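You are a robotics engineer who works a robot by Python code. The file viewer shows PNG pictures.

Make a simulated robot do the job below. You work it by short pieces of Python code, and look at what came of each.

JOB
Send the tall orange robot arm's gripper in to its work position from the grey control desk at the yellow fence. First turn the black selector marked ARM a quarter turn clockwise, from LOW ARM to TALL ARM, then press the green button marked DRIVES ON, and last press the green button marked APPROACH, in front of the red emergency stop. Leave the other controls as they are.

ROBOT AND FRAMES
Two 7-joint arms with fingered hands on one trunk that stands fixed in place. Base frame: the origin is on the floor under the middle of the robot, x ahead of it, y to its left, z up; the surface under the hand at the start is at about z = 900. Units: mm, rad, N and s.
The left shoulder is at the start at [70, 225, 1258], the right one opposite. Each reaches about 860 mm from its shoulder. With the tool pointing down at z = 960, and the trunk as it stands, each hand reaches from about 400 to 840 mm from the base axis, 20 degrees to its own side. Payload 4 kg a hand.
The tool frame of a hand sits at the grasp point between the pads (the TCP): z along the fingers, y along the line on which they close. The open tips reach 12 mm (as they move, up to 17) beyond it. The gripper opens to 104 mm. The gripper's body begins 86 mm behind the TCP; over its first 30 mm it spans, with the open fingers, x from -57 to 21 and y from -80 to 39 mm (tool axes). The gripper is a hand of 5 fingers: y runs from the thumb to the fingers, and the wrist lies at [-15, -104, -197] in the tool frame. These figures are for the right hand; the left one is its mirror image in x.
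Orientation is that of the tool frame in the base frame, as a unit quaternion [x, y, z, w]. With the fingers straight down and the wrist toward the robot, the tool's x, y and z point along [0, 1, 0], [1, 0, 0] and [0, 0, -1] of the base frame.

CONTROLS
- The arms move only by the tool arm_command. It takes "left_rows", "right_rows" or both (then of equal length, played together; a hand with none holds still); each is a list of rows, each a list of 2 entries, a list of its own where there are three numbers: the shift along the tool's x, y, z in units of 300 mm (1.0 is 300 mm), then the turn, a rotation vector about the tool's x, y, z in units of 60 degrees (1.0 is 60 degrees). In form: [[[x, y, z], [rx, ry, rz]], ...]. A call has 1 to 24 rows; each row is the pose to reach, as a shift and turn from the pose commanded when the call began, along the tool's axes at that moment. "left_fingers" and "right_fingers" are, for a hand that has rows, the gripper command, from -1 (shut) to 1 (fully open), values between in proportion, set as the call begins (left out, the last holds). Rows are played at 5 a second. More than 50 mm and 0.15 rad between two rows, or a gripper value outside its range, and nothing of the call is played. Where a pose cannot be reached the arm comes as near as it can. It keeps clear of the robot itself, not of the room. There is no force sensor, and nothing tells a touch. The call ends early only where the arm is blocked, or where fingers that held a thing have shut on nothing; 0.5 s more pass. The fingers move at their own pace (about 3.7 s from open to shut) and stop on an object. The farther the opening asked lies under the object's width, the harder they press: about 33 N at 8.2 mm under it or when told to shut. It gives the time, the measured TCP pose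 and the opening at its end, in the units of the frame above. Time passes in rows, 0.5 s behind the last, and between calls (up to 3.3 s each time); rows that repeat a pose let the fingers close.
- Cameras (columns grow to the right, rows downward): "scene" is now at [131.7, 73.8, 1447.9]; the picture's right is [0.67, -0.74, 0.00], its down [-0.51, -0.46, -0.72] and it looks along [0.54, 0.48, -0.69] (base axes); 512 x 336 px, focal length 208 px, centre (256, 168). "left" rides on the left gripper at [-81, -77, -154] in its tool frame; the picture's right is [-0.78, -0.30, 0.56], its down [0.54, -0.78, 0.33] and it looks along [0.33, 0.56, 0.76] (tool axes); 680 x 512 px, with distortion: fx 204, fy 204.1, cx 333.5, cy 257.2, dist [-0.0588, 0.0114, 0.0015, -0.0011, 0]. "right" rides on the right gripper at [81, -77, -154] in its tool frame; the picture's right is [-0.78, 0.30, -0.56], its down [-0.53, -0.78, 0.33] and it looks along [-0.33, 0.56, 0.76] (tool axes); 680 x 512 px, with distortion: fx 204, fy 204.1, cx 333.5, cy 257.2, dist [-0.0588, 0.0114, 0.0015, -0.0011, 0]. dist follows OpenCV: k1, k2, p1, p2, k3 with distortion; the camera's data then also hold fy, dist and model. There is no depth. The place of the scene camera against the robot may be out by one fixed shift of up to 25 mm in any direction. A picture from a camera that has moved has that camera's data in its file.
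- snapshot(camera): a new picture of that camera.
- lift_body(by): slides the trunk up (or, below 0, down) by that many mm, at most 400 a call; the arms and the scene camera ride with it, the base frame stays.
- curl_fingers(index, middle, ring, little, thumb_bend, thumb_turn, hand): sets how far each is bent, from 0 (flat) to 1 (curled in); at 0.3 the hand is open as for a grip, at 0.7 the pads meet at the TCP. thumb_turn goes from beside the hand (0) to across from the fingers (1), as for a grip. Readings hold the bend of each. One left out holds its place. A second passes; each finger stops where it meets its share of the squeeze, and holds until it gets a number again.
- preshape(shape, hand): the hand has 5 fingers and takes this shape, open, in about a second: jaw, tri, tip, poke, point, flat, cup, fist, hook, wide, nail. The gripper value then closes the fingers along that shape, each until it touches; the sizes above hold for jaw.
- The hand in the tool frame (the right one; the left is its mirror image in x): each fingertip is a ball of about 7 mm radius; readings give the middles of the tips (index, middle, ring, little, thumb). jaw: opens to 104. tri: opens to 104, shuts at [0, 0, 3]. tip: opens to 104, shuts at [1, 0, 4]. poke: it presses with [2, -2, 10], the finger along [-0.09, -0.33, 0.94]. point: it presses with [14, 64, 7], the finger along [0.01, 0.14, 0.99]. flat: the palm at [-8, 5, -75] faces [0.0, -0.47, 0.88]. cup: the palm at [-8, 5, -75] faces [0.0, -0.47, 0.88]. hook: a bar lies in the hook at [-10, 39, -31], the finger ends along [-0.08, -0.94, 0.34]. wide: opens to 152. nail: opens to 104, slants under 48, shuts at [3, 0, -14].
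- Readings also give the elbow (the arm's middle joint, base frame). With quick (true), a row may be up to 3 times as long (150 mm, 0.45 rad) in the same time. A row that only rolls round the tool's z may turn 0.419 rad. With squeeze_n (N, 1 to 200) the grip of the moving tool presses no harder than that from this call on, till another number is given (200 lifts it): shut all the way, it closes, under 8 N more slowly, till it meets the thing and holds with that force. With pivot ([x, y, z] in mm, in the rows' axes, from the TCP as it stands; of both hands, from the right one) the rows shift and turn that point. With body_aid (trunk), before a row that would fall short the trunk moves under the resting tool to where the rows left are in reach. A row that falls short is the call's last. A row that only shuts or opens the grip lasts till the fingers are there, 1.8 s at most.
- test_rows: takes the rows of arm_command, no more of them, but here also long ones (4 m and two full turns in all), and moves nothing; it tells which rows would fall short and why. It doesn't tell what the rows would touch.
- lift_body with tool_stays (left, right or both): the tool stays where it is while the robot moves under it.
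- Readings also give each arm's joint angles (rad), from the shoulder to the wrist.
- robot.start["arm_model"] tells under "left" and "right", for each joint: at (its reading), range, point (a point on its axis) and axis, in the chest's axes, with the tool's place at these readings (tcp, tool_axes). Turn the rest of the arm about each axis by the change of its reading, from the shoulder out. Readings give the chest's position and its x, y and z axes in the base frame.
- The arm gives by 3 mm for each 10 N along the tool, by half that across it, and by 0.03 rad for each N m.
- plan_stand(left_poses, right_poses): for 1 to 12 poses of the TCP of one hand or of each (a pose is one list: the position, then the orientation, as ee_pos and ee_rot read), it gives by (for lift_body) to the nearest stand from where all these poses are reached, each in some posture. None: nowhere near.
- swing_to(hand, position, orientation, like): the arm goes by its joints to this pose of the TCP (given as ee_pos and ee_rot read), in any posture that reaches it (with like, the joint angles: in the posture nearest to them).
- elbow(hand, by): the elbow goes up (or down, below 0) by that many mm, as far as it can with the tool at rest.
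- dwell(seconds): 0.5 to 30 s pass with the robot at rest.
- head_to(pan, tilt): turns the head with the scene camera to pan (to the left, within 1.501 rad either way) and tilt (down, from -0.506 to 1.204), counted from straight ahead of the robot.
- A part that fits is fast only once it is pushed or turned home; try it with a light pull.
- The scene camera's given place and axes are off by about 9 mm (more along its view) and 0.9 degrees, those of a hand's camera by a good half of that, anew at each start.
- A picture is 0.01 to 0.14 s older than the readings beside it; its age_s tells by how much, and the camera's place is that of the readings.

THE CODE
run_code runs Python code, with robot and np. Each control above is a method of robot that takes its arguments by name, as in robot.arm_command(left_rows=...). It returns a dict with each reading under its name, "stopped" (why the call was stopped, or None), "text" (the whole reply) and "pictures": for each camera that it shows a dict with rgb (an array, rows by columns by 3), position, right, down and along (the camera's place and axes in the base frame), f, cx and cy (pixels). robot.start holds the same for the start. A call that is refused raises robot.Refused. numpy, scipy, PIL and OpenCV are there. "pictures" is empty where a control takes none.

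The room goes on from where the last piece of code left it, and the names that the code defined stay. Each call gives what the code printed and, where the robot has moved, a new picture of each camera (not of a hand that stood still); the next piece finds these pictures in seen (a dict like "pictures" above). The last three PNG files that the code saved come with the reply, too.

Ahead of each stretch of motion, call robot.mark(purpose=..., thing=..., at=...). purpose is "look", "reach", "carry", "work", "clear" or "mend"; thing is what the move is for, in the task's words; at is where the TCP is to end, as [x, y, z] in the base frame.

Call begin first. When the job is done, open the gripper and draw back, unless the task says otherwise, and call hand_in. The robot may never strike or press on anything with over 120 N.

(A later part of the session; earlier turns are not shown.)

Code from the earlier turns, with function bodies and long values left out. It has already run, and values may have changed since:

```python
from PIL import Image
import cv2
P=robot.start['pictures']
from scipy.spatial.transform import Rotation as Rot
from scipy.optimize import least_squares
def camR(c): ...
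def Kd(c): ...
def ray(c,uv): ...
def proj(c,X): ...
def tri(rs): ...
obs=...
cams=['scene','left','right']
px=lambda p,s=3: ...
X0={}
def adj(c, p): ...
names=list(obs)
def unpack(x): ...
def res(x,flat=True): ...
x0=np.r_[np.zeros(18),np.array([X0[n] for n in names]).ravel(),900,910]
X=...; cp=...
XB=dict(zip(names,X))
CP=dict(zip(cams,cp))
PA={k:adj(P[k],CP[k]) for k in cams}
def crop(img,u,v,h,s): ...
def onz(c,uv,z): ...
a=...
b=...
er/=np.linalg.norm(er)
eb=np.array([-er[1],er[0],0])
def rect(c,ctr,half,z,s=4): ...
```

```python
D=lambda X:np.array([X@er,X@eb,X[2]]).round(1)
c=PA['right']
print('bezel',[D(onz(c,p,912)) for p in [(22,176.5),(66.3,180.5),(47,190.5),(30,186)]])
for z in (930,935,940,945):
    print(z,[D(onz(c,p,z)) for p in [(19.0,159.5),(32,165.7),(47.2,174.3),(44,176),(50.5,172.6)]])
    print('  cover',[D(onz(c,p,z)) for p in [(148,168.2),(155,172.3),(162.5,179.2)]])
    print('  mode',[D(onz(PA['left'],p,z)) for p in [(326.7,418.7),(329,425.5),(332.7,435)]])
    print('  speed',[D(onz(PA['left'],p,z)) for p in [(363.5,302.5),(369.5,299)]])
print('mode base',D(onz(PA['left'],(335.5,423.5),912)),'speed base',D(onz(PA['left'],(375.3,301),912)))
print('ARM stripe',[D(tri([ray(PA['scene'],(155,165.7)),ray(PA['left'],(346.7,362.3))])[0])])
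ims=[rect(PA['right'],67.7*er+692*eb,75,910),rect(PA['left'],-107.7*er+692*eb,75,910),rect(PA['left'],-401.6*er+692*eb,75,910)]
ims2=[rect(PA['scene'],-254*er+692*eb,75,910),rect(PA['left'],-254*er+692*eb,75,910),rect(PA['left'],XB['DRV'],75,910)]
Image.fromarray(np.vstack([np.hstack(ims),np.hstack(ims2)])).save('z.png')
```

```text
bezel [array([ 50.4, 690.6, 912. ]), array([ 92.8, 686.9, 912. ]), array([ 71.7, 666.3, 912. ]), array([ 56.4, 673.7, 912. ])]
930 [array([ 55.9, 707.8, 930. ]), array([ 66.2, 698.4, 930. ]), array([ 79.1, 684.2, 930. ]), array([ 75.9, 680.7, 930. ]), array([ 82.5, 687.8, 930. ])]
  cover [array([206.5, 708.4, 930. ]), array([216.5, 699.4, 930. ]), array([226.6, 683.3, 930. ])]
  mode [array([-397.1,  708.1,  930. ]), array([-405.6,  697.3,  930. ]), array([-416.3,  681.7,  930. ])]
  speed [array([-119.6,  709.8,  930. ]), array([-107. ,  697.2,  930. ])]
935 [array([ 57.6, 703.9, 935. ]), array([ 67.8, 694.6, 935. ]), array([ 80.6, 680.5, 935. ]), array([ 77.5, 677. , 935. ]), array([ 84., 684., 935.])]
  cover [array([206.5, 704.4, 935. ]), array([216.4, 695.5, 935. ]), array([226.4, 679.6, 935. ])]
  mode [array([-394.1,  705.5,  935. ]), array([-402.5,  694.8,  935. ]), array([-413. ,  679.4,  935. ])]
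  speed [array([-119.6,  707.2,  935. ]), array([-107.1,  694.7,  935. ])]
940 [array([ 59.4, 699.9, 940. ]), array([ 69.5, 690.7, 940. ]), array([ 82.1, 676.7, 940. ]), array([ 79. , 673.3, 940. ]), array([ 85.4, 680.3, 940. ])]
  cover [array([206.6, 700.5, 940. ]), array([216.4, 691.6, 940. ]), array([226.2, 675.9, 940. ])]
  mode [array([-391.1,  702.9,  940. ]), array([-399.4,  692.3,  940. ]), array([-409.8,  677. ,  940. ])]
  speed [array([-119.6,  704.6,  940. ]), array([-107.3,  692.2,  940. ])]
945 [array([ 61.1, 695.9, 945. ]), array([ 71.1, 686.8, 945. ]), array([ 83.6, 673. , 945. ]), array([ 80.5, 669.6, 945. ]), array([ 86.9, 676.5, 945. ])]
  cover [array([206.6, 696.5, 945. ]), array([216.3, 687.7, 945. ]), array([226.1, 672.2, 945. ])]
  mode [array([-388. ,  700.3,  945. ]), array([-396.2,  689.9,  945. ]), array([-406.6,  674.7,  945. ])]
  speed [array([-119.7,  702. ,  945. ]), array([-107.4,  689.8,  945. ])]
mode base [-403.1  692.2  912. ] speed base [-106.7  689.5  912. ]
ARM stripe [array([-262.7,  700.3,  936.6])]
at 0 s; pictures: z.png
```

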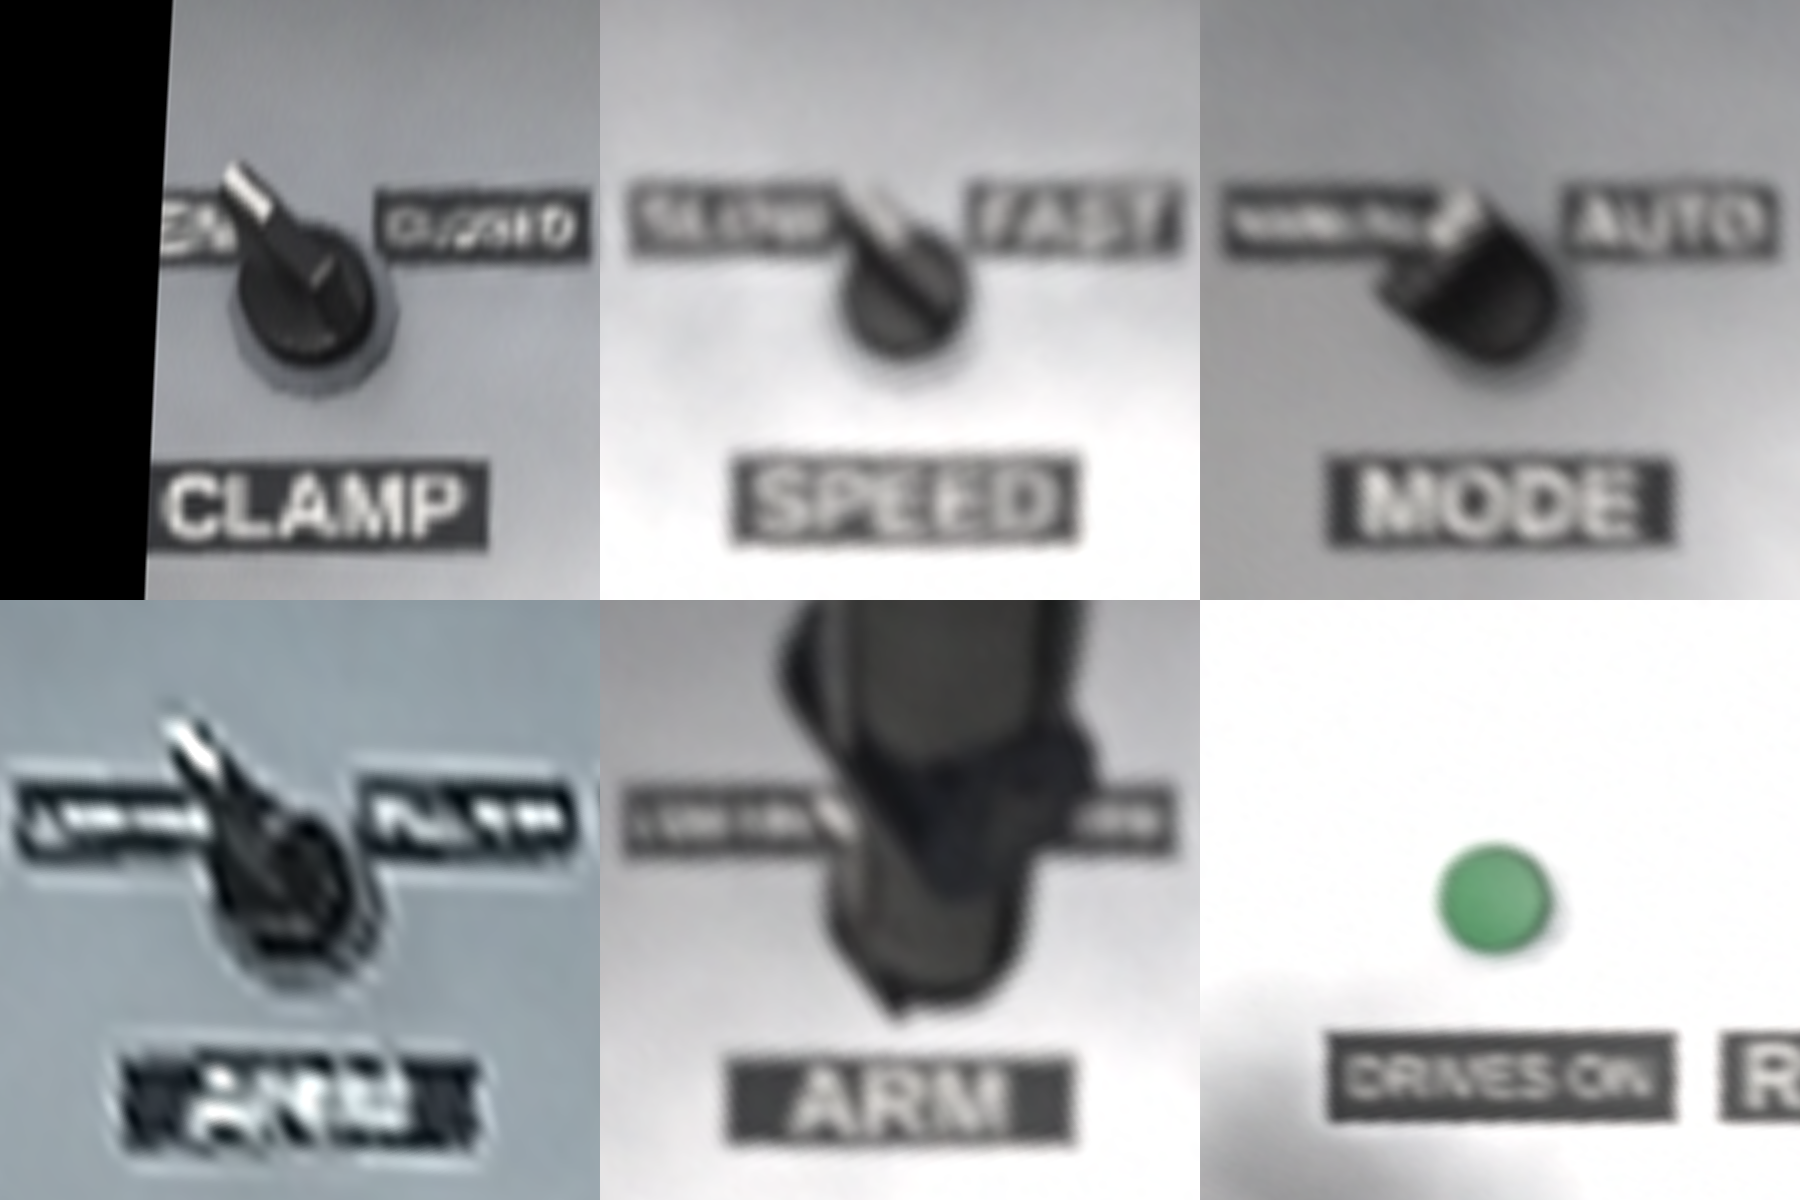

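```python
AM=robot.start['arm_model']; chest=np.array(robot.start['chest position'])
def fk(hand,q,ch=None):
    m=AM[hand]; R=np.eye(3); t=np.zeros(3); pts=[]
    ch=chest if ch is None else ch
    for i in range(7):
        p=np.array(m['point'][i]); a=np.array(m['axis'][i]); pts.append(R@p+t+ch)
        Ri=Rot.from_rotvec(a/np.linalg.norm(a)*(q[i]-m['at'][i])).as_matrix()
        t=t+R@(p-Ri@p); R=R@Ri
    return R@np.array(m['tcp'])+t+ch, R@np.array(m['tool_axes']).T, np.array(pts)
def ik(hand,p,Rt,q0,ch=None):
    rg=np.array(AM[hand]['range'])
    def f(q):
        a,R,_=fk(hand,q,ch); return np.r_[a-p,300*Rot.from_matrix(R@Rt.T).as_rotvec(),3*(q-q0)]
    s=least_squares(f,np.clip(q0,rg[:,0]+.01,rg[:,1]-.01),bounds=(rg[:,0],rg[:,1])); return s.x,np.linalg.norm(s.fun[:6])
Rdown=np.array([[0,1,0],[1,0,0],[0,0,-1.]]).T
Rz=lambda d:Rot.from_euler('z',d,degrees=True).as_matrix()
Rx=lambda d:Rot.from_euler('x',d,degrees=True).as_matrix()
Ry=lambda d:Rot.from_euler('y',d,degrees=True).as_matrix()
state=dict(robot.start)
cmd={h:(np.array(state[h+'_ee_pos']),Rot.from_quat(state[h+'_ee_rot']).as_matrix()) for h in('left','right')}
def rows_of(hand,poses):
    p0,R0=cmd[hand]
    return [[list(map(float,R0.T@(p-p0)/300)),list(map(float,Rot.from_matrix(R0.T@R).as_rotvec()/(np.pi/3)))] for p,R in poses]
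def seg(a,b,mm=40,rad=0.13,n=None):
    rv=Rot.from_matrix(a[1].T@b[1]).as_rotvec()
    n=n or int(max(1,np.ceil(np.linalg.norm(b[0]-a[0])/mm),np.ceil(np.linalg.norm(rv)/rad)))
    return [(a[0]+(b[0]-a[0])*k/n,a[1]@Rot.from_rotvec(rv*k/n).as_matrix()) for k in range(1,n+1)]
SEL=-254.2*er+688.5*eb+[0,0,934]; print(SEL)
for lean,pitch in [(0,0),(15,10),(20,10),(25,10),(20,15)]:
    Rg=Rx(lean)@Ry(pitch)@Rdown
    print('lean',lean,'pitch',pitch,'z',Rg[:,2].round(2))
    q=np.array(state['left_joint angles'])
    for p,R in seg(cmd['left'],(SEL,Rg)): q,e=ik('left',p,R,q)
    for a in range(0,101,10):
        q,e=ik('left',SEL,Rz(-a)@Rg,q); _,_,pts=fk('left',q)
        if a in(0,50,90,100): print('  ',a,q.round(2),round(e,1),'elbow',D(pts[3]),'wrist',D(pts[5]),'cam',D(SEL+Rz(-a)@Rg@[-81,-77,-154]))
    r=robot.test_rows(left_rows=rows_of('left',[(SEL+[0,0,80],Rg),(SEL,Rg)]+[(SEL,Rz(-a)@Rg) for a in range(10,101,10)])); print(r['text'])
```

```text
[304.19014921 667.92083597 934.        ]
lean 0 pitch 0 z [ 0.  0. -1.]
   0 [-0.61  0.86  1.    1.52  1.37 -1.24 -0.67] 0.0 elbow [-368.2  319.7 1085.7] wrist [-339.   625.6 1131.3] cam [-251.9  576.8 1088. ]
   50 [-0.37  1.13  0.7   1.04  1.72 -1.64 -1.61] 0.0 elbow [-345.1  402.5 1132. ] wrist [-356.9  712.9 1131.3] cam [-338.3  614.9 1088. ]
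   90 [ 0.28  1.22  0.05  0.7   1.56 -1.98 -2.3 ] 0.1 elbow [-291.4  464.5 1155.1] wrist [-317.1  773.1 1131.3] cam [-365.9  686.2 1088. ]
   100 [ 0.43  1.24 -0.2   0.66  1.58 -2.01 -2.47] 0.1 elbow [-282.5  474.6 1165.8] wrist [-301.5  782.7 1131.3] cam [-364.6  705.6 1088. ]
every row is in reach
left fingertips at the last pose, as now bent (base frame): [[287.0, 613.0, 932.0], [304.0, 609.0, 931.0], [320.0, 605.0, 935.0], [336.0, 605.0, 954.0], [313.0, 727.0, 933.0]]
lean 15 pitch 10 z [-0.17  0.25 -0.95]
   0 [-0.76  0.94  0.92  1.71  1.08 -1.15 -0.42] 0.0 elbow [-385.2  322.4 1116.8] wrist [-274.4  611.4 1143.1] cam [-203.9  568.  1072.4]
   50 [-0.7   1.02  0.92  1.43  1.58 -1.35 -1.53] 0.0 elbow [-378.4  348.5 1127.6] wrist [-326.3  654.4 1143.1] cam [-314.1  572.5 1072.4]
   90 [-0.57  1.21  0.7   1.15  1.78 -1.62 -2.26] 0.0 elbow [-360.4  399.9 1161. ] wrist [-331.3  708.7 1143.1] cam [-374.7  638.2 1072.4]
   100 [-0.52  1.26  0.59  1.08  1.82 -1.67 -2.44] 0.0 elbow [-353.7  413.7 1172.7] wrist [-326.6  721.7 1143.1] cam [-381.6  659.9 1072.4]
every row is in reach
left fingertips at the last pose, as now bent (base frame): [[291.0, 613.0, 921.0], [307.0, 610.0, 924.0], [322.0, 605.0, 932.0], [331.0, 603.0, 955.0], [311.0, 727.0, 943.0]]
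lean 20 pitch 10 z [-0.17  0.34 -0.93]
   0 [-0.78  0.92  0.91  1.78  0.97 -1.12 -0.37] 0.0 elbow [-387.4  315.4 1115.8] wrist [-261.7  598.6 1138.8] cam [-195.7  559.8 1061.4]
   50 [-0.75  0.97  0.96  1.5   1.57 -1.26 -1.56] 0.0 elbow [-384.2  331.3 1122.5] wrist [-327.9  636.4 1138.8] cam [-315.2  561.  1061.4]
   90 [-0.62  1.16  0.78  1.18  1.8  -1.59 -2.31] 0.0 elbow [-366.8  386.4 1152.5] wrist [-344.1  696.  1138.8] cam [-382.9  630.  1061.4]
   100 [-0.58  1.22  0.68  1.1   1.84 -1.65 -2.49] 0.0 elbow [-359.7  402.4 1164.3] wrist [-341.5  711.4 1138.8] cam [-391.1  653.3 1061.4]
every row is in reach
left fingertips at the last pose, as now bent (base frame): [[292.0, 613.0, 921.0], [308.0, 610.0, 925.0], [322.0, 605.0, 935.0], [330.0, 604.0, 958.0], [311.0, 727.0, 943.0]]
lean 25 pitch 10 z [-0.17  0.42 -0.89]
   0 [-0.8   0.9   0.89  1.83  0.85 -1.09 -0.31] 0.0 elbow [-389.   309.2 1114.5] wrist [-249.3  586.  1132.9] cam [-188.3  552.3 1049.3]
   50 [-0.8   0.92  0.99  1.57  1.57 -1.17 -1.59] 0.0 elbow [-390.   314.4 1120.2] wrist [-329.5  618.9 1132.9] cam [-316.2  550.4 1049.3]
   90 [-0.67  1.11  0.84  1.21  1.83 -1.55 -2.37] 0.0 elbow [-372.5  373.6 1145.9] wrist [-356.6  683.5 1132.9] cam [-390.4  622.6 1049.3]
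   100 [-0.62  1.18  0.75  1.11  1.87 -1.63 -2.55] 0.0 elbow [-365.   391.9 1157.6] wrist [-355.9  701.4 1132.9] cam [-399.8  647.2 1049.3]
every row is in reach
left fingertips at the last pose, as now bent (base frame): [[293.0, 613.0, 921.0], [309.0, 609.0, 927.0], [322.0, 605.0, 937.0], [328.0, 604.0, 961.0], [310.0, 727.0, 943.0]]
lean 20 pitch 15 z [-0.26  0.33 -0.91]
   0 [-0.81  1.    0.88  1.76  0.96 -1.16 -0.28] 0.0 elbow [-388.9  334.2 1135.4] wrist [-247.1  610.5 1143.6] cam [-184.5  569.2 1064.8]
   50 [-0.81  1.    0.96  1.56  1.51 -1.21 -1.46] 0.0 elbow [-389.6  332.9 1135.8] wrist [-309.4  632.9 1143.6] cam [-300.8  558.4 1064.8]
   90 [-0.73  1.13  0.85  1.29  1.75 -1.5  -2.25] 0.0 elbow [-375.9  374.1 1155.3] wrist [-332.2  681.4 1143.6] cam [-373.5  618.8 1064.8]
   100 [-0.7   1.19  0.79  1.22  1.79 -1.57 -2.43] 0.0 elbow [-370.6  387.5 1164.5] wrist [-332.2  695.  1143.6] cam [-383.8  640.6 1064.8]
every row is in reach
left fingertips at the last pose, as now bent (base frame): [[294.0, 614.0, 916.0], [310.0, 611.0, 921.0], [324.0, 606.0, 930.0], [331.0, 603.0, 953.0], [309.0, 726.0, 948.0]]
at 0 s; pictures: scene
```

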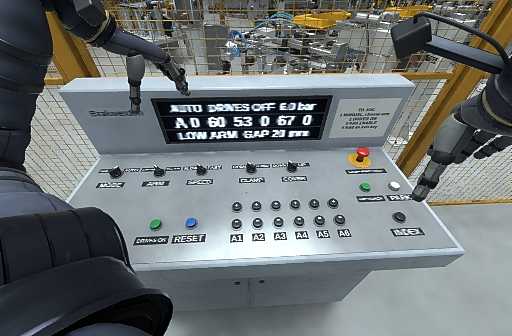

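```python
def play(left=None,right=None,**kw):
    global state
    a={}
    if left: a['left_rows']=rows_of('left',left)
    if right: a['right_rows']=rows_of('right',right)
    r=robot.arm_command(**a,**kw); state=r
    for h,ps in (('left',left),('right',right)):
        if ps:
            cmd[h]=ps[-1]; Rm=Rot.from_quat(r[h+'_ee_rot']).as_matrix()
            print(h,'pos',r[h+'_ee_pos'],'err',(np.array(r[h+'_ee_pos'])-ps[-1][0]).round(1),'rot err deg',np.degrees(Rot.from_matrix(Rm@ps[-1][1].T).as_rotvec()).round(2),'w',r[h+'_gripper_width'],'\n tips',r[h+'_fingertips'],'bend',r[h+'_bend'],'\n q',r[h+'_joint angles'],'elbow',r[h+'_elbow'])
    print('stopped',r['stopped'],'t',r['time_s'],'chest',r['chest position']); return r
Rg=Rx(17)@Ry(8)@Rdown
H1=SEL-60*Rg[:,2]
robot.mark(purpose='reach',thing='black selector marked ARM',at=SEL.tolist())
r=robot.preshape(shape='tri',hand='left'); print(r['left_fingertips'],r['left_bend'])
r=play(left=seg(cmd['left'],(H1,Rg),mm=30),left_fingers=-0.25)
```

```text
[[-7.7, 58.1, 2.8], [8.3, 58.4, 3.6], [24.9, -7.0, -50.4], [35.8, -9.1, -55.9], [-0.4, -59.4, 1.9]] [0.31, 0.3, 0.92, 0.92, 0.3, 0.97]
left pos [311.7, 651.7, 990.0] err [-0.8  1.2 -0.8] rot err deg [-0.05  0.21 -0.09] w 37.9 
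 tips [[-9.0, 27.1, 3.8], [8.8, 25.8, 3.8], [24.8, -7.1, -54.5], [36.1, -8.1, -62.2], [0.3, -26.8, 3.1]] bend [0.55, 0.56, 0.95, 0.96, 0.56, 1.0] 
 q [-0.784, 0.953, 1.045, 1.841, 1.073, -1.26, -0.354] elbow [-45.5, 503.0, 1128.1]
stopped None t 3.5 chest [0.1, -0.3, 1257.3]
at 4 s; pictures: scene, left
```

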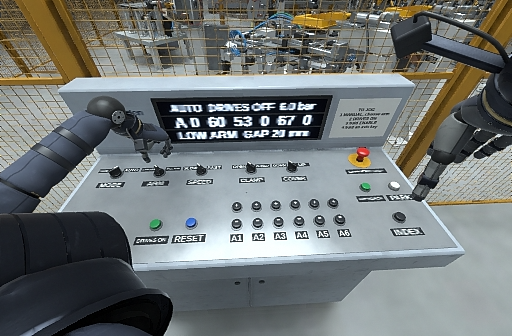

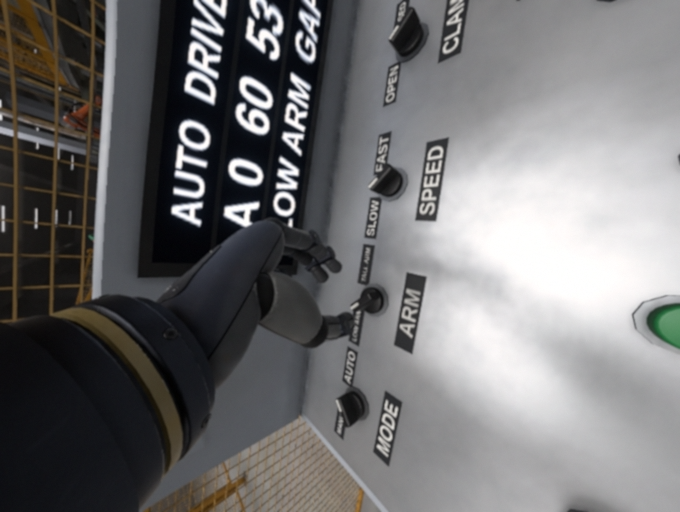

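```python
L1=seen['left']; S1=seen['scene']; st1=state
print({a:b for a,b in L1.items() if a!='rgb'})
def box(img,u0,v0,u1,v1,s):
    M=np.array([[s,0,-u0*s],[0,s,-v0*s]],float)
    return cv2.warpAffine(img,M,(int((u1-u0)*s),int((v1-v0)*s)),flags=cv2.INTER_CUBIC)
Image.fromarray(box(L1['rgb'],290,220,450,380,9)).save('za.png')
Image.fromarray(box(L1['rgb'],120,0,520,512,3)).save('zb.png')
Image.fromarray(box(P['left']['rgb'],280,200,460,480,5)).save('zc.png')
c=adj(L1,CP['left'])
for n in('lARM','lSPEED','lMODE','lCLAMP','DRV','cBL'): print(n,proj(c,XB[n]).round(1))
print(proj(c,[SEL-[0,0,22],SEL+[0,0,6]]))
Rm=Rot.from_quat(state['left_ee_rot']).as_matrix()
print((proj(c,np.array(state['left_fingertips'])@Rm.T+state['left_ee_pos'])-[290,220])*9)
```

```text
{'position': array([ 257.2,  525.4, 1123.3]), 'right': array([-0.3748, -0.5917, -0.7137]), 'down': array([-0.8147,  0.5776, -0.0511]), 'along': array([ 0.4425,  0.5623, -0.6986]), 'f': 204.0, 'cx': 333.5, 'cy': 257.2, 'fy': 204.1, 'dist': array([-0.0588,  0.0114,  0.0015, -0.0011,  0.    ]), 'model': 'radial', 'age_s': 0.018}
lARM [[408.9 313.4]]
lSPEED [[431.  179.5]]
lMODE [[385.9 431.1]]
lCLAMP [[455.   14.5]]
DRV [[717.6 332.9]]
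cBL [[297.7 421.3]]
[[372.93002321 300.73010997]
 [359.01596707 303.286889  ]]
[[ 402.88988165  430.30681125]
 [ 289.10921589  519.40106067]
 [-151.74056828  758.74171653]
 [-307.89060465  816.17950408]
 [ 493.57924007  909.705083  ]]
at 4 s; pictures: za.png, zb.png, zc.png
```

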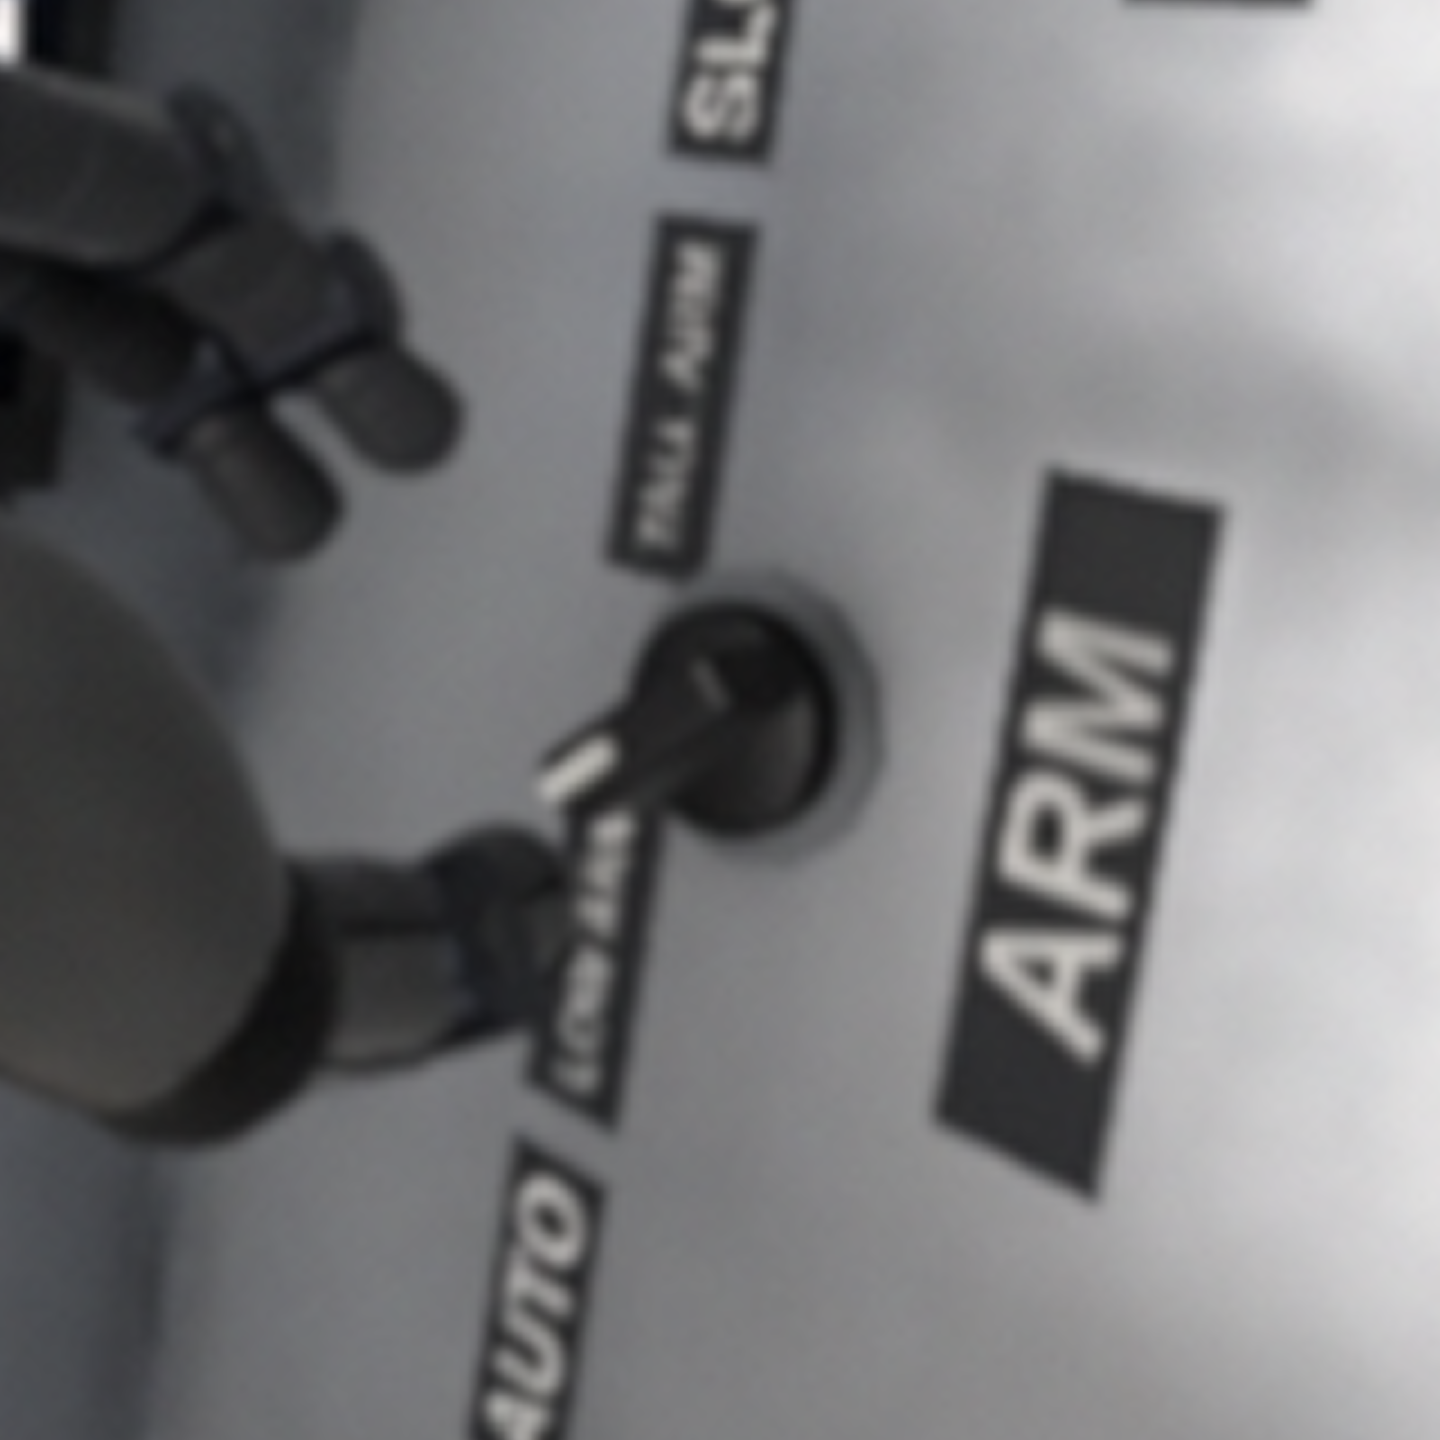

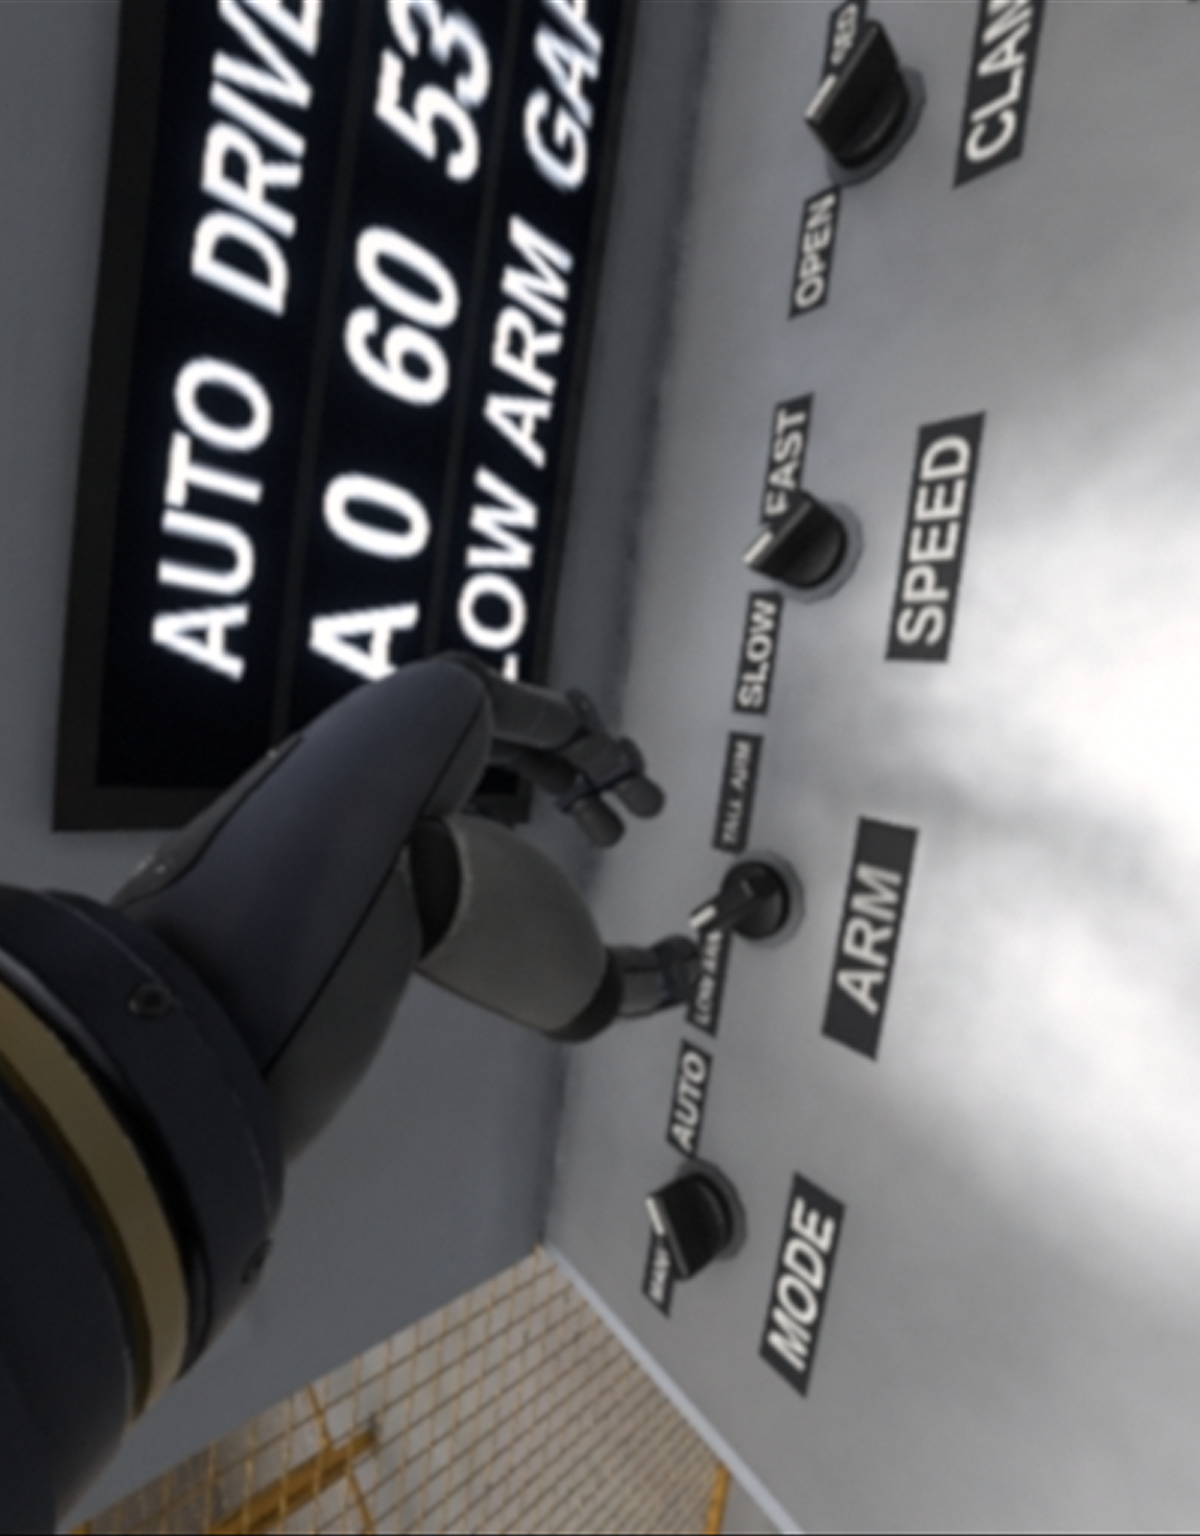

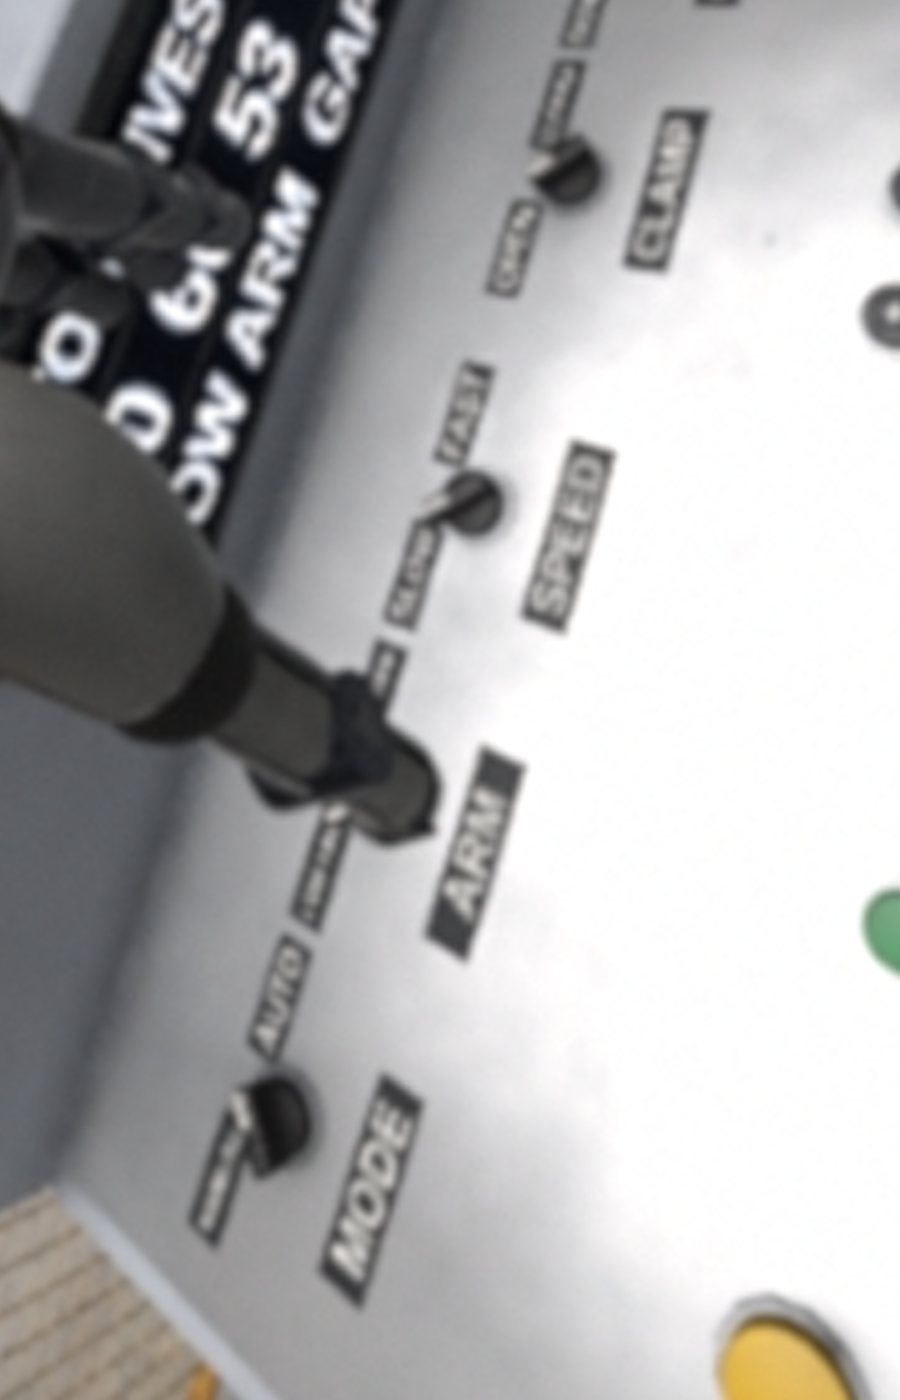

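```python
views={'S0':('scene',P['scene']),'L0':('left',P['left']),'R0':('right',P['right']),'L1':('left',L1)}
O=[]
for n,o in obs.items():
    for v,p in zip(('S0','L0','R0'),o):
        if p: O.append((n,v,px(p),1.0 if n[0] in 'cE' else 0.45))
zb=lambda p:np.array([120+p[0]/3,p[1]/3]); zc=lambda p:np.array([280+p[0]/5,200+p[1]/5]); za=lambda p:np.array([290+p[0]/9,220+p[1]/9])
pairs={'lA_1':((862,815),(485,745)),'lA_2':((919,829),(526,765)),'lA_3':((877,1062),(465,963)),'lA_4':((821,1034),(424,938)),
'lS_1':((921,424),(574,439)),'lS_2':((986,410),(616,451)),'lS_3':((947,662),(562,635)),'lS_4':((885,660),(520,618)),
'lM_1':((797,1171),(386,1073)),'lM_2':((846,1206),(426,1101)),'lM_3':((805,1398),(360,1308)),'lM_4':((759,1351),(320,1274)),
'lC_3':((1021,156),(665,272)),'lC_4':((953,189),(624,266))}
for n,(a,b) in pairs.items(): O+=[(n,'L1',zb(a),.4),(n,'L0',zc(b),.4)]
tipsW=lambda s,h:np.array(s[h+'_fingertips'])@Rot.from_quat(s[h+'_ee_rot']).as_matrix().T+s[h+'_ee_pos']
T=tipsW(st1,'left'); KN=[(T[0],'L1',za((408,418)),1.2),(T[1],'L1',za((285,508)),1.2),(T[4],'L1',za((503,888)),2)]
def bundle():
    ns=sorted({o[0] for o in O}); ix={n:i for i,n in enumerate(ns)}
    Xi=np.array([tri([ray(adj(views[v][1],CP[views[v][0]]),uv) for m,v,uv,w in O if m==n])[0] for n in ns])
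    G={v:([ix[o[0]] for o in O if o[1]==v],np.array([o[2] for o in O if o[1]==v]),np.array([o[3] for o in O if o[1]==v])) for v in views}
    nv=len(views); li=[ix[n] for n in ns if n[0]=='l']; ai=[ix[n] for n in ns if n[0]=='A' and n[1].isdigit()]
    def cs(x): 
        cp=x[:18].reshape(3,6); vp=x[18:18+6*nv].reshape(nv,6)
        return {v:adj(views[v][1],cp[cams.index(views[v][0])]+vp[k]) for k,v in enumerate(views)}
    def f(x):
        cp=x[:18].reshape(3,6); vp=x[18:18+6*nv].reshape(nv,6); X=x[18+6*nv:-2].reshape(-1,3); C=cs(x); r=[]
        for v,(i,uv,w) in G.items():
            if i: r.append(((proj(C[v],X[i])-uv)/w[:,None]).ravel())
        for Xk,v,uv,w in KN: r.append((proj(C[v],Xk)[0]-uv)/w)
        r+=[cp[0,:3]/12,cp[0,3:]/.011,(cp[1:,:3]/3.2).ravel(),(cp[1:,3:]/.006).ravel(),(vp[:,:3]/.5).ravel(),(vp[:,3:]/.002).ravel(),(X[li,2]-x[-2])/.4,(X[ai,2]-x[-1])/.5]
        return np.concatenate(r)
    s=least_squares(f,np.r_[np.array([CP[c] for c in cams]).ravel(),np.zeros(6*nv),Xi.ravel(),910,920],x_scale='jac',loss='soft_l1',max_nfev=60)
    cp=s.x[:18].reshape(3,6); cov=np.linalg.pinv(s.jac.T@s.jac)
    print('cost',s.cost,'z',s.x[-2:],'sd',np.sqrt(cov[-2,-2])); print(np.c_[cp[:,:3].round(1),np.degrees(cp[:,3:]).round(2)])
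    return dict(zip(cams,cp)),dict(zip(ns,s.x[18+6*nv:-2].reshape(-1,3))),cs(s.x),s.x[-2]
np.set_printoptions(suppress=True)
CP,XB,C,Z0=bundle()
for n in('DRV','APP','lARM','lSPEED','lMODE'): print(n,XB[n].round(1),D(XB[n]))
print('ARM label',D(np.mean([XB[f'lA_{i}'] for i in range(1,5)],0)))
c=C['L1']
def circ(pts):
    pts=np.array(pts)[:,:2]; A=np.c_[2*pts,np.ones(len(pts))]; s=np.linalg.lstsq(A,(pts**2).sum(1),rcond=None)[0]; return s[:2].round(1),round(np.sqrt(s[2]+s[:2]@s[:2]),1)
print('bezel',circ([onz(c,za(p),Z0+1) for p in[(745,565),(820,592),(872,660),(885,730),(858,815),(775,865),(705,850)]]))
for h in (6,9,12): print('disc',h,circ([onz(c,za(p),Z0+h) for p in[(640,670),(680,617),(735,602),(735,837),(680,815)]]))
for h in (26,28,30,32): print(h,[onz(c,za(p),Z0+h).round(1) for p in[(543,792),(610,743),(707,681)]])
```

```text
cost 36.44561263852694 z [902.18798595 912.40181825] sd 2.583752917203236
[[15.8  10.9  13.1   0.21  0.17 -0.35]
 [-0.9   2.2  -5.4   0.22  0.08  0.58]
 [ 0.2  -0.7   3.8  -0.02  0.2  -0.15]]
DRV [191.  487.1 910. ] [-207.3  480.4  910. ]
APP [736.  102.1 910.4] [450.8 590.7 910.4]
lARM [271.3 638.7 902.2] [-257.   644.6  902.2]
lSPEED [376.9 534.3 902.2] [-108.5  644.8  902.2]
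lMODE [165.2 743.8 902.2] [-406.3  644.5  902.2]
ARM label [-256.7  644.3  902.2]
bezel (array([306.5, 673.5]), np.float64(21.7))
disc 6 (array([306.5, 674.2]), np.float64(16.6))
disc 9 (array([305.8, 672.1]), np.float64(16.4))
disc 12 (array([305.1, 670. ]), np.float64(16.2))
26 [array([307.9, 694.2, 928.2]), array([308.1, 679.5, 928.2]), array([307.4, 660.5, 928.2])]
28 [array([307.3, 692.5, 930.2]), array([307.5, 678. , 930.2]), array([306.8, 659.2, 930.2])]
30 [array([306.8, 690.8, 932.2]), array([307. , 676.4, 932.2]), array([306.3, 657.8, 932.2])]
32 [array([306.2, 689.1, 934.2]), array([306.4, 674.9, 934.2]), array([305.7, 656.4, 934.2])]
at 4 s; pictures: none, as the robot has not moved
```

```python
AX=np.array([306.8,674.2,926.]); G0=np.array([307.2,673.2,926.])
robot.mark(purpose='reach',thing='black selector marked ARM',at=G0.tolist())
r=play(left=seg(cmd['left'],(G0,Rg),n=4),left_fingers=-0.42)
L2=r['pictures'].get('left') or robot.snapshot(camera='left')['pictures']['left']; st2=state
gam=lambda im,g=0.6:(255*(im/255.)**g).astype(np.uint8)
Image.fromarray(gam(box(L2['rgb'],270,210,430,370,9))).save('za.png')
```

```text
left pos [307.2, 675.1, 926.5] err [0.  1.9 0.5] rot err deg [-0.05  0.21 -0.09] w 26.7 
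 tips [[-8.0, 22.3, 4.2], [8.7, 21.9, 3.3], [24.8, -7.1, -54.5], [37.7, -7.4, -60.2], [-0.3, -22.7, 3.2]] bend [0.58, 0.59, 0.95, 0.96, 0.59, 1.0] 
 q [-0.747, 0.913, 0.908, 1.707, 1.049, -1.098, -0.449] elbow [-47.6, 496.3, 1109.6]
stopped None t 4.9 chest [0.2, -0.2, 1257.3]
at 5 s; pictures: scene, left, za.png
```

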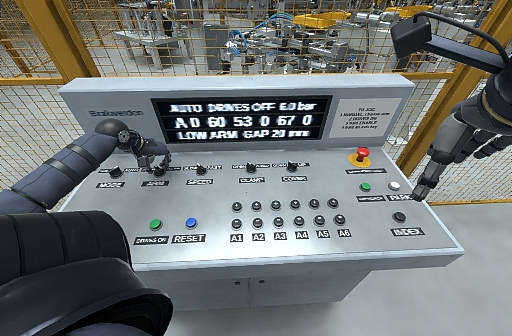

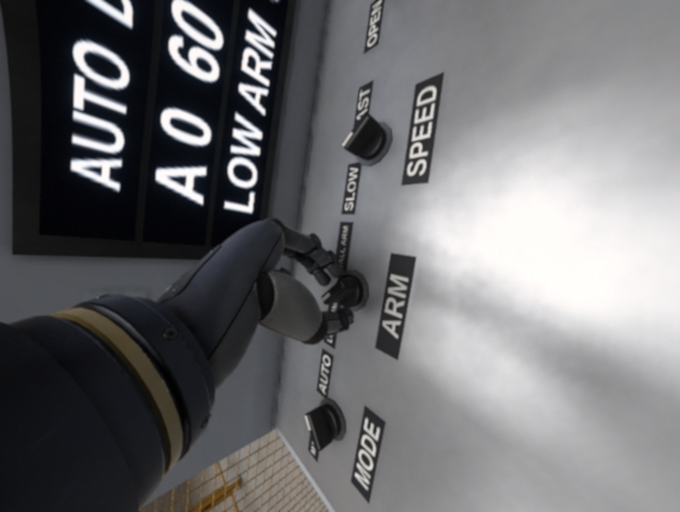

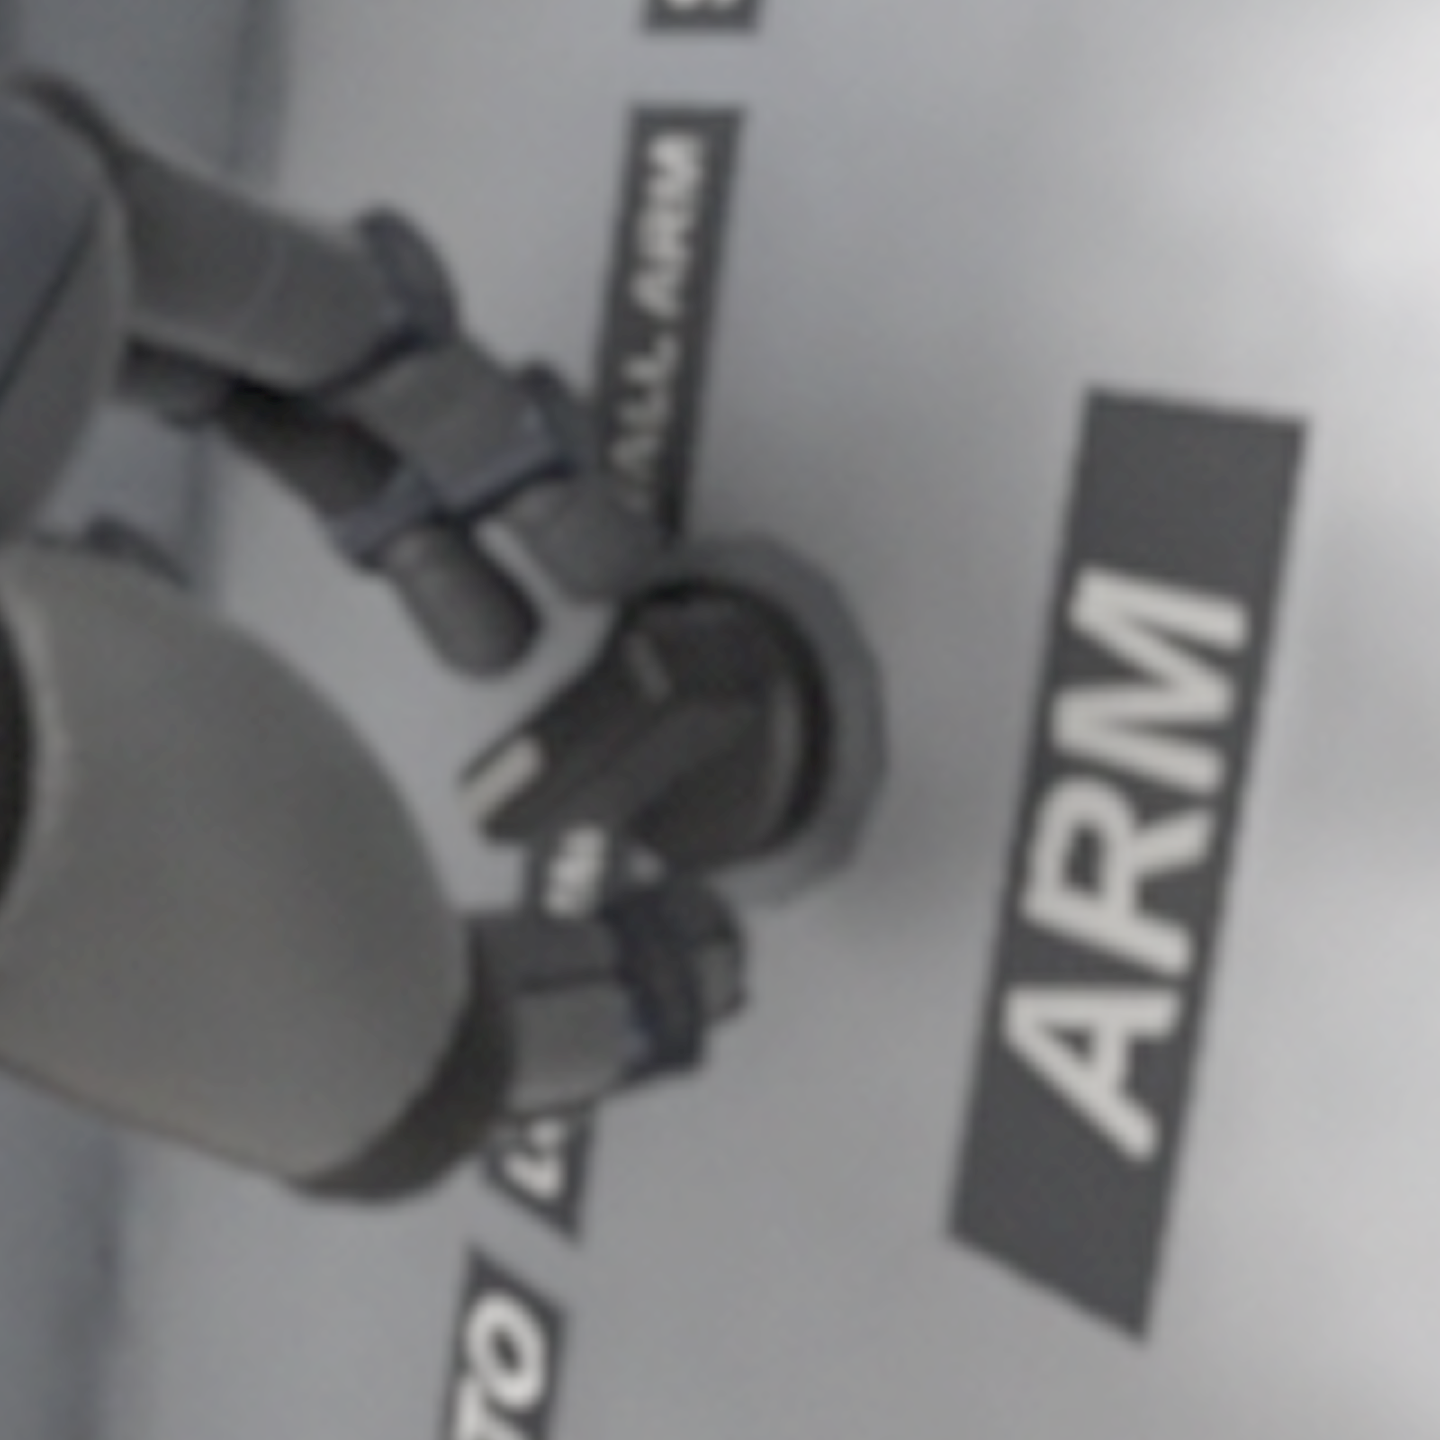

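```python
z2=lambda p:np.array([270+p[0]/9,210+p[1]/9])
views['L2']=('left',L2)
for n,p in {'lA_1':(1088,384),'lA_2':(1311,418),'lA_3':(1147,1349),'lA_4':(944,1238)}.items(): O.append((n,'L2',z2(p),.3))
for n,p in {'lS_1':(417,84),'lS_2':(443.7,72),'lS_3':(428.5,182),'lS_4':(401.5,184),'lM_1':(365.5,405.5),'lM_2':(385,421.5),'lM_3':(369,502),'lM_4':(351,482)}.items(): O.append((n,'L2',np.array(p,float),1.))
for n,a,b in [('st_o',(543,792),(472,805)),('st_i',(610,743),(538,745)),('tail',(707,681),(648,665))]: O+=[(n,'L1',za(a),.5),(n,'L2',z2(b),.5)]
T=tipsW(st2,'left'); KN+=[(T[0],'L2',z2((598,550)),1.2),(T[1],'L2',z2((483,625)),1.2)]
CP,XB,C,Z0=bundle()
for n in('DRV','APP','st_o','st_i','tail'): print(n,XB[n].round(1))
c=C['L2']
print('bezel',circ([onz(c,z2(p),Z0+1) for p in[(750,532),(820,570),(870,650),(890,750),(855,860),(780,908)]]))
for h in (28,30,32): print(h,[onz(c,z2(p),Z0+h).round(1) for p in[(472,805),(538,745),(648,665)]])
print(T.round(1))
```

```text
cost 45.04221888980615 z [901.3758894  911.70993178] sd 2.4577226747652614
[[17.4  11.1  12.5   0.25  0.12 -0.33]
 [-1.    0.9  -5.7   0.2   0.02  0.62]
 [ 0.9  -0.8   4.6   0.    0.21 -0.13]]
DRV [191.5 487.2 909.2]
APP [737.7 101.4 909.6]
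st_o [310.9 699.1 922.2]
st_i [309.3 680.5 927.2]
tail [308.5 662.  926.6]
bezel (array([306.9, 674.1]), np.float64(21.7))
28 [array([308. , 691.1, 929.4]), array([308.4, 678.2, 929.4]), array([307.3, 659.8, 929.4])]
30 [array([307.1, 689. , 931.4]), array([307.5, 676.3, 931.4]), array([306.4, 658.2, 931.4])]
32 [array([306.2, 686.9, 933.4]), array([306.6, 674.4, 933.4]), array([305.5, 656.5, 933.4])]
[[328.7 669.5 917.1]
 [328.4 685.2 922.9]
 [308.  682.8 986.3]
 [308.5 693.5 995.5]
 [284.3 674.9 926.5]]
at 5 s; pictures: none, as the robot has not moved
```

```python
G1=np.array([307.4,671.8,925.3])
robot.mark(purpose='reach',thing='black selector marked ARM',at=G1.tolist())
r=play(left=[(G1,Rg)]*5,left_fingers=-1)
L3=r['pictures'].get('left') or robot.snapshot(camera='left')['pictures']['left']; st3=state
print(tipsW(state,'left').round(1))
Image.fromarray(gam(box(L3['rgb'],290,240,400,350,9))).save('za.png')
```

```text
left pos [306.8, 673.9, 925.6] err [-0.6  2.1  0.3] rot err deg [-0.13 -0.04 -0.05] w 4.9 
 tips [[-13.1, 9.2, 3.0], [8.1, 10.9, 3.4], [25.0, -7.2, -59.5], [36.9, -8.3, -65.3], [-0.5, -9.6, 2.7]] bend [0.68, 0.68, 0.98, 0.98, 0.68, 1.0] 
 q [-0.745, 0.911, 0.904, 1.71, 1.045, -1.094, -0.443] elbow [-49.2, 492.0, 1110.2]
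stopped None t 6.4 chest [0.3, -0.5, 1257.6]
[[315.5 662.6 917.7]
 [317.1 683.1 923.3]
 [307.9 680.4 990.2]
 [307.6 690.1 999.3]
 [296.9 673.8 924.2]]
at 6 s; pictures: scene, left, za.png
```

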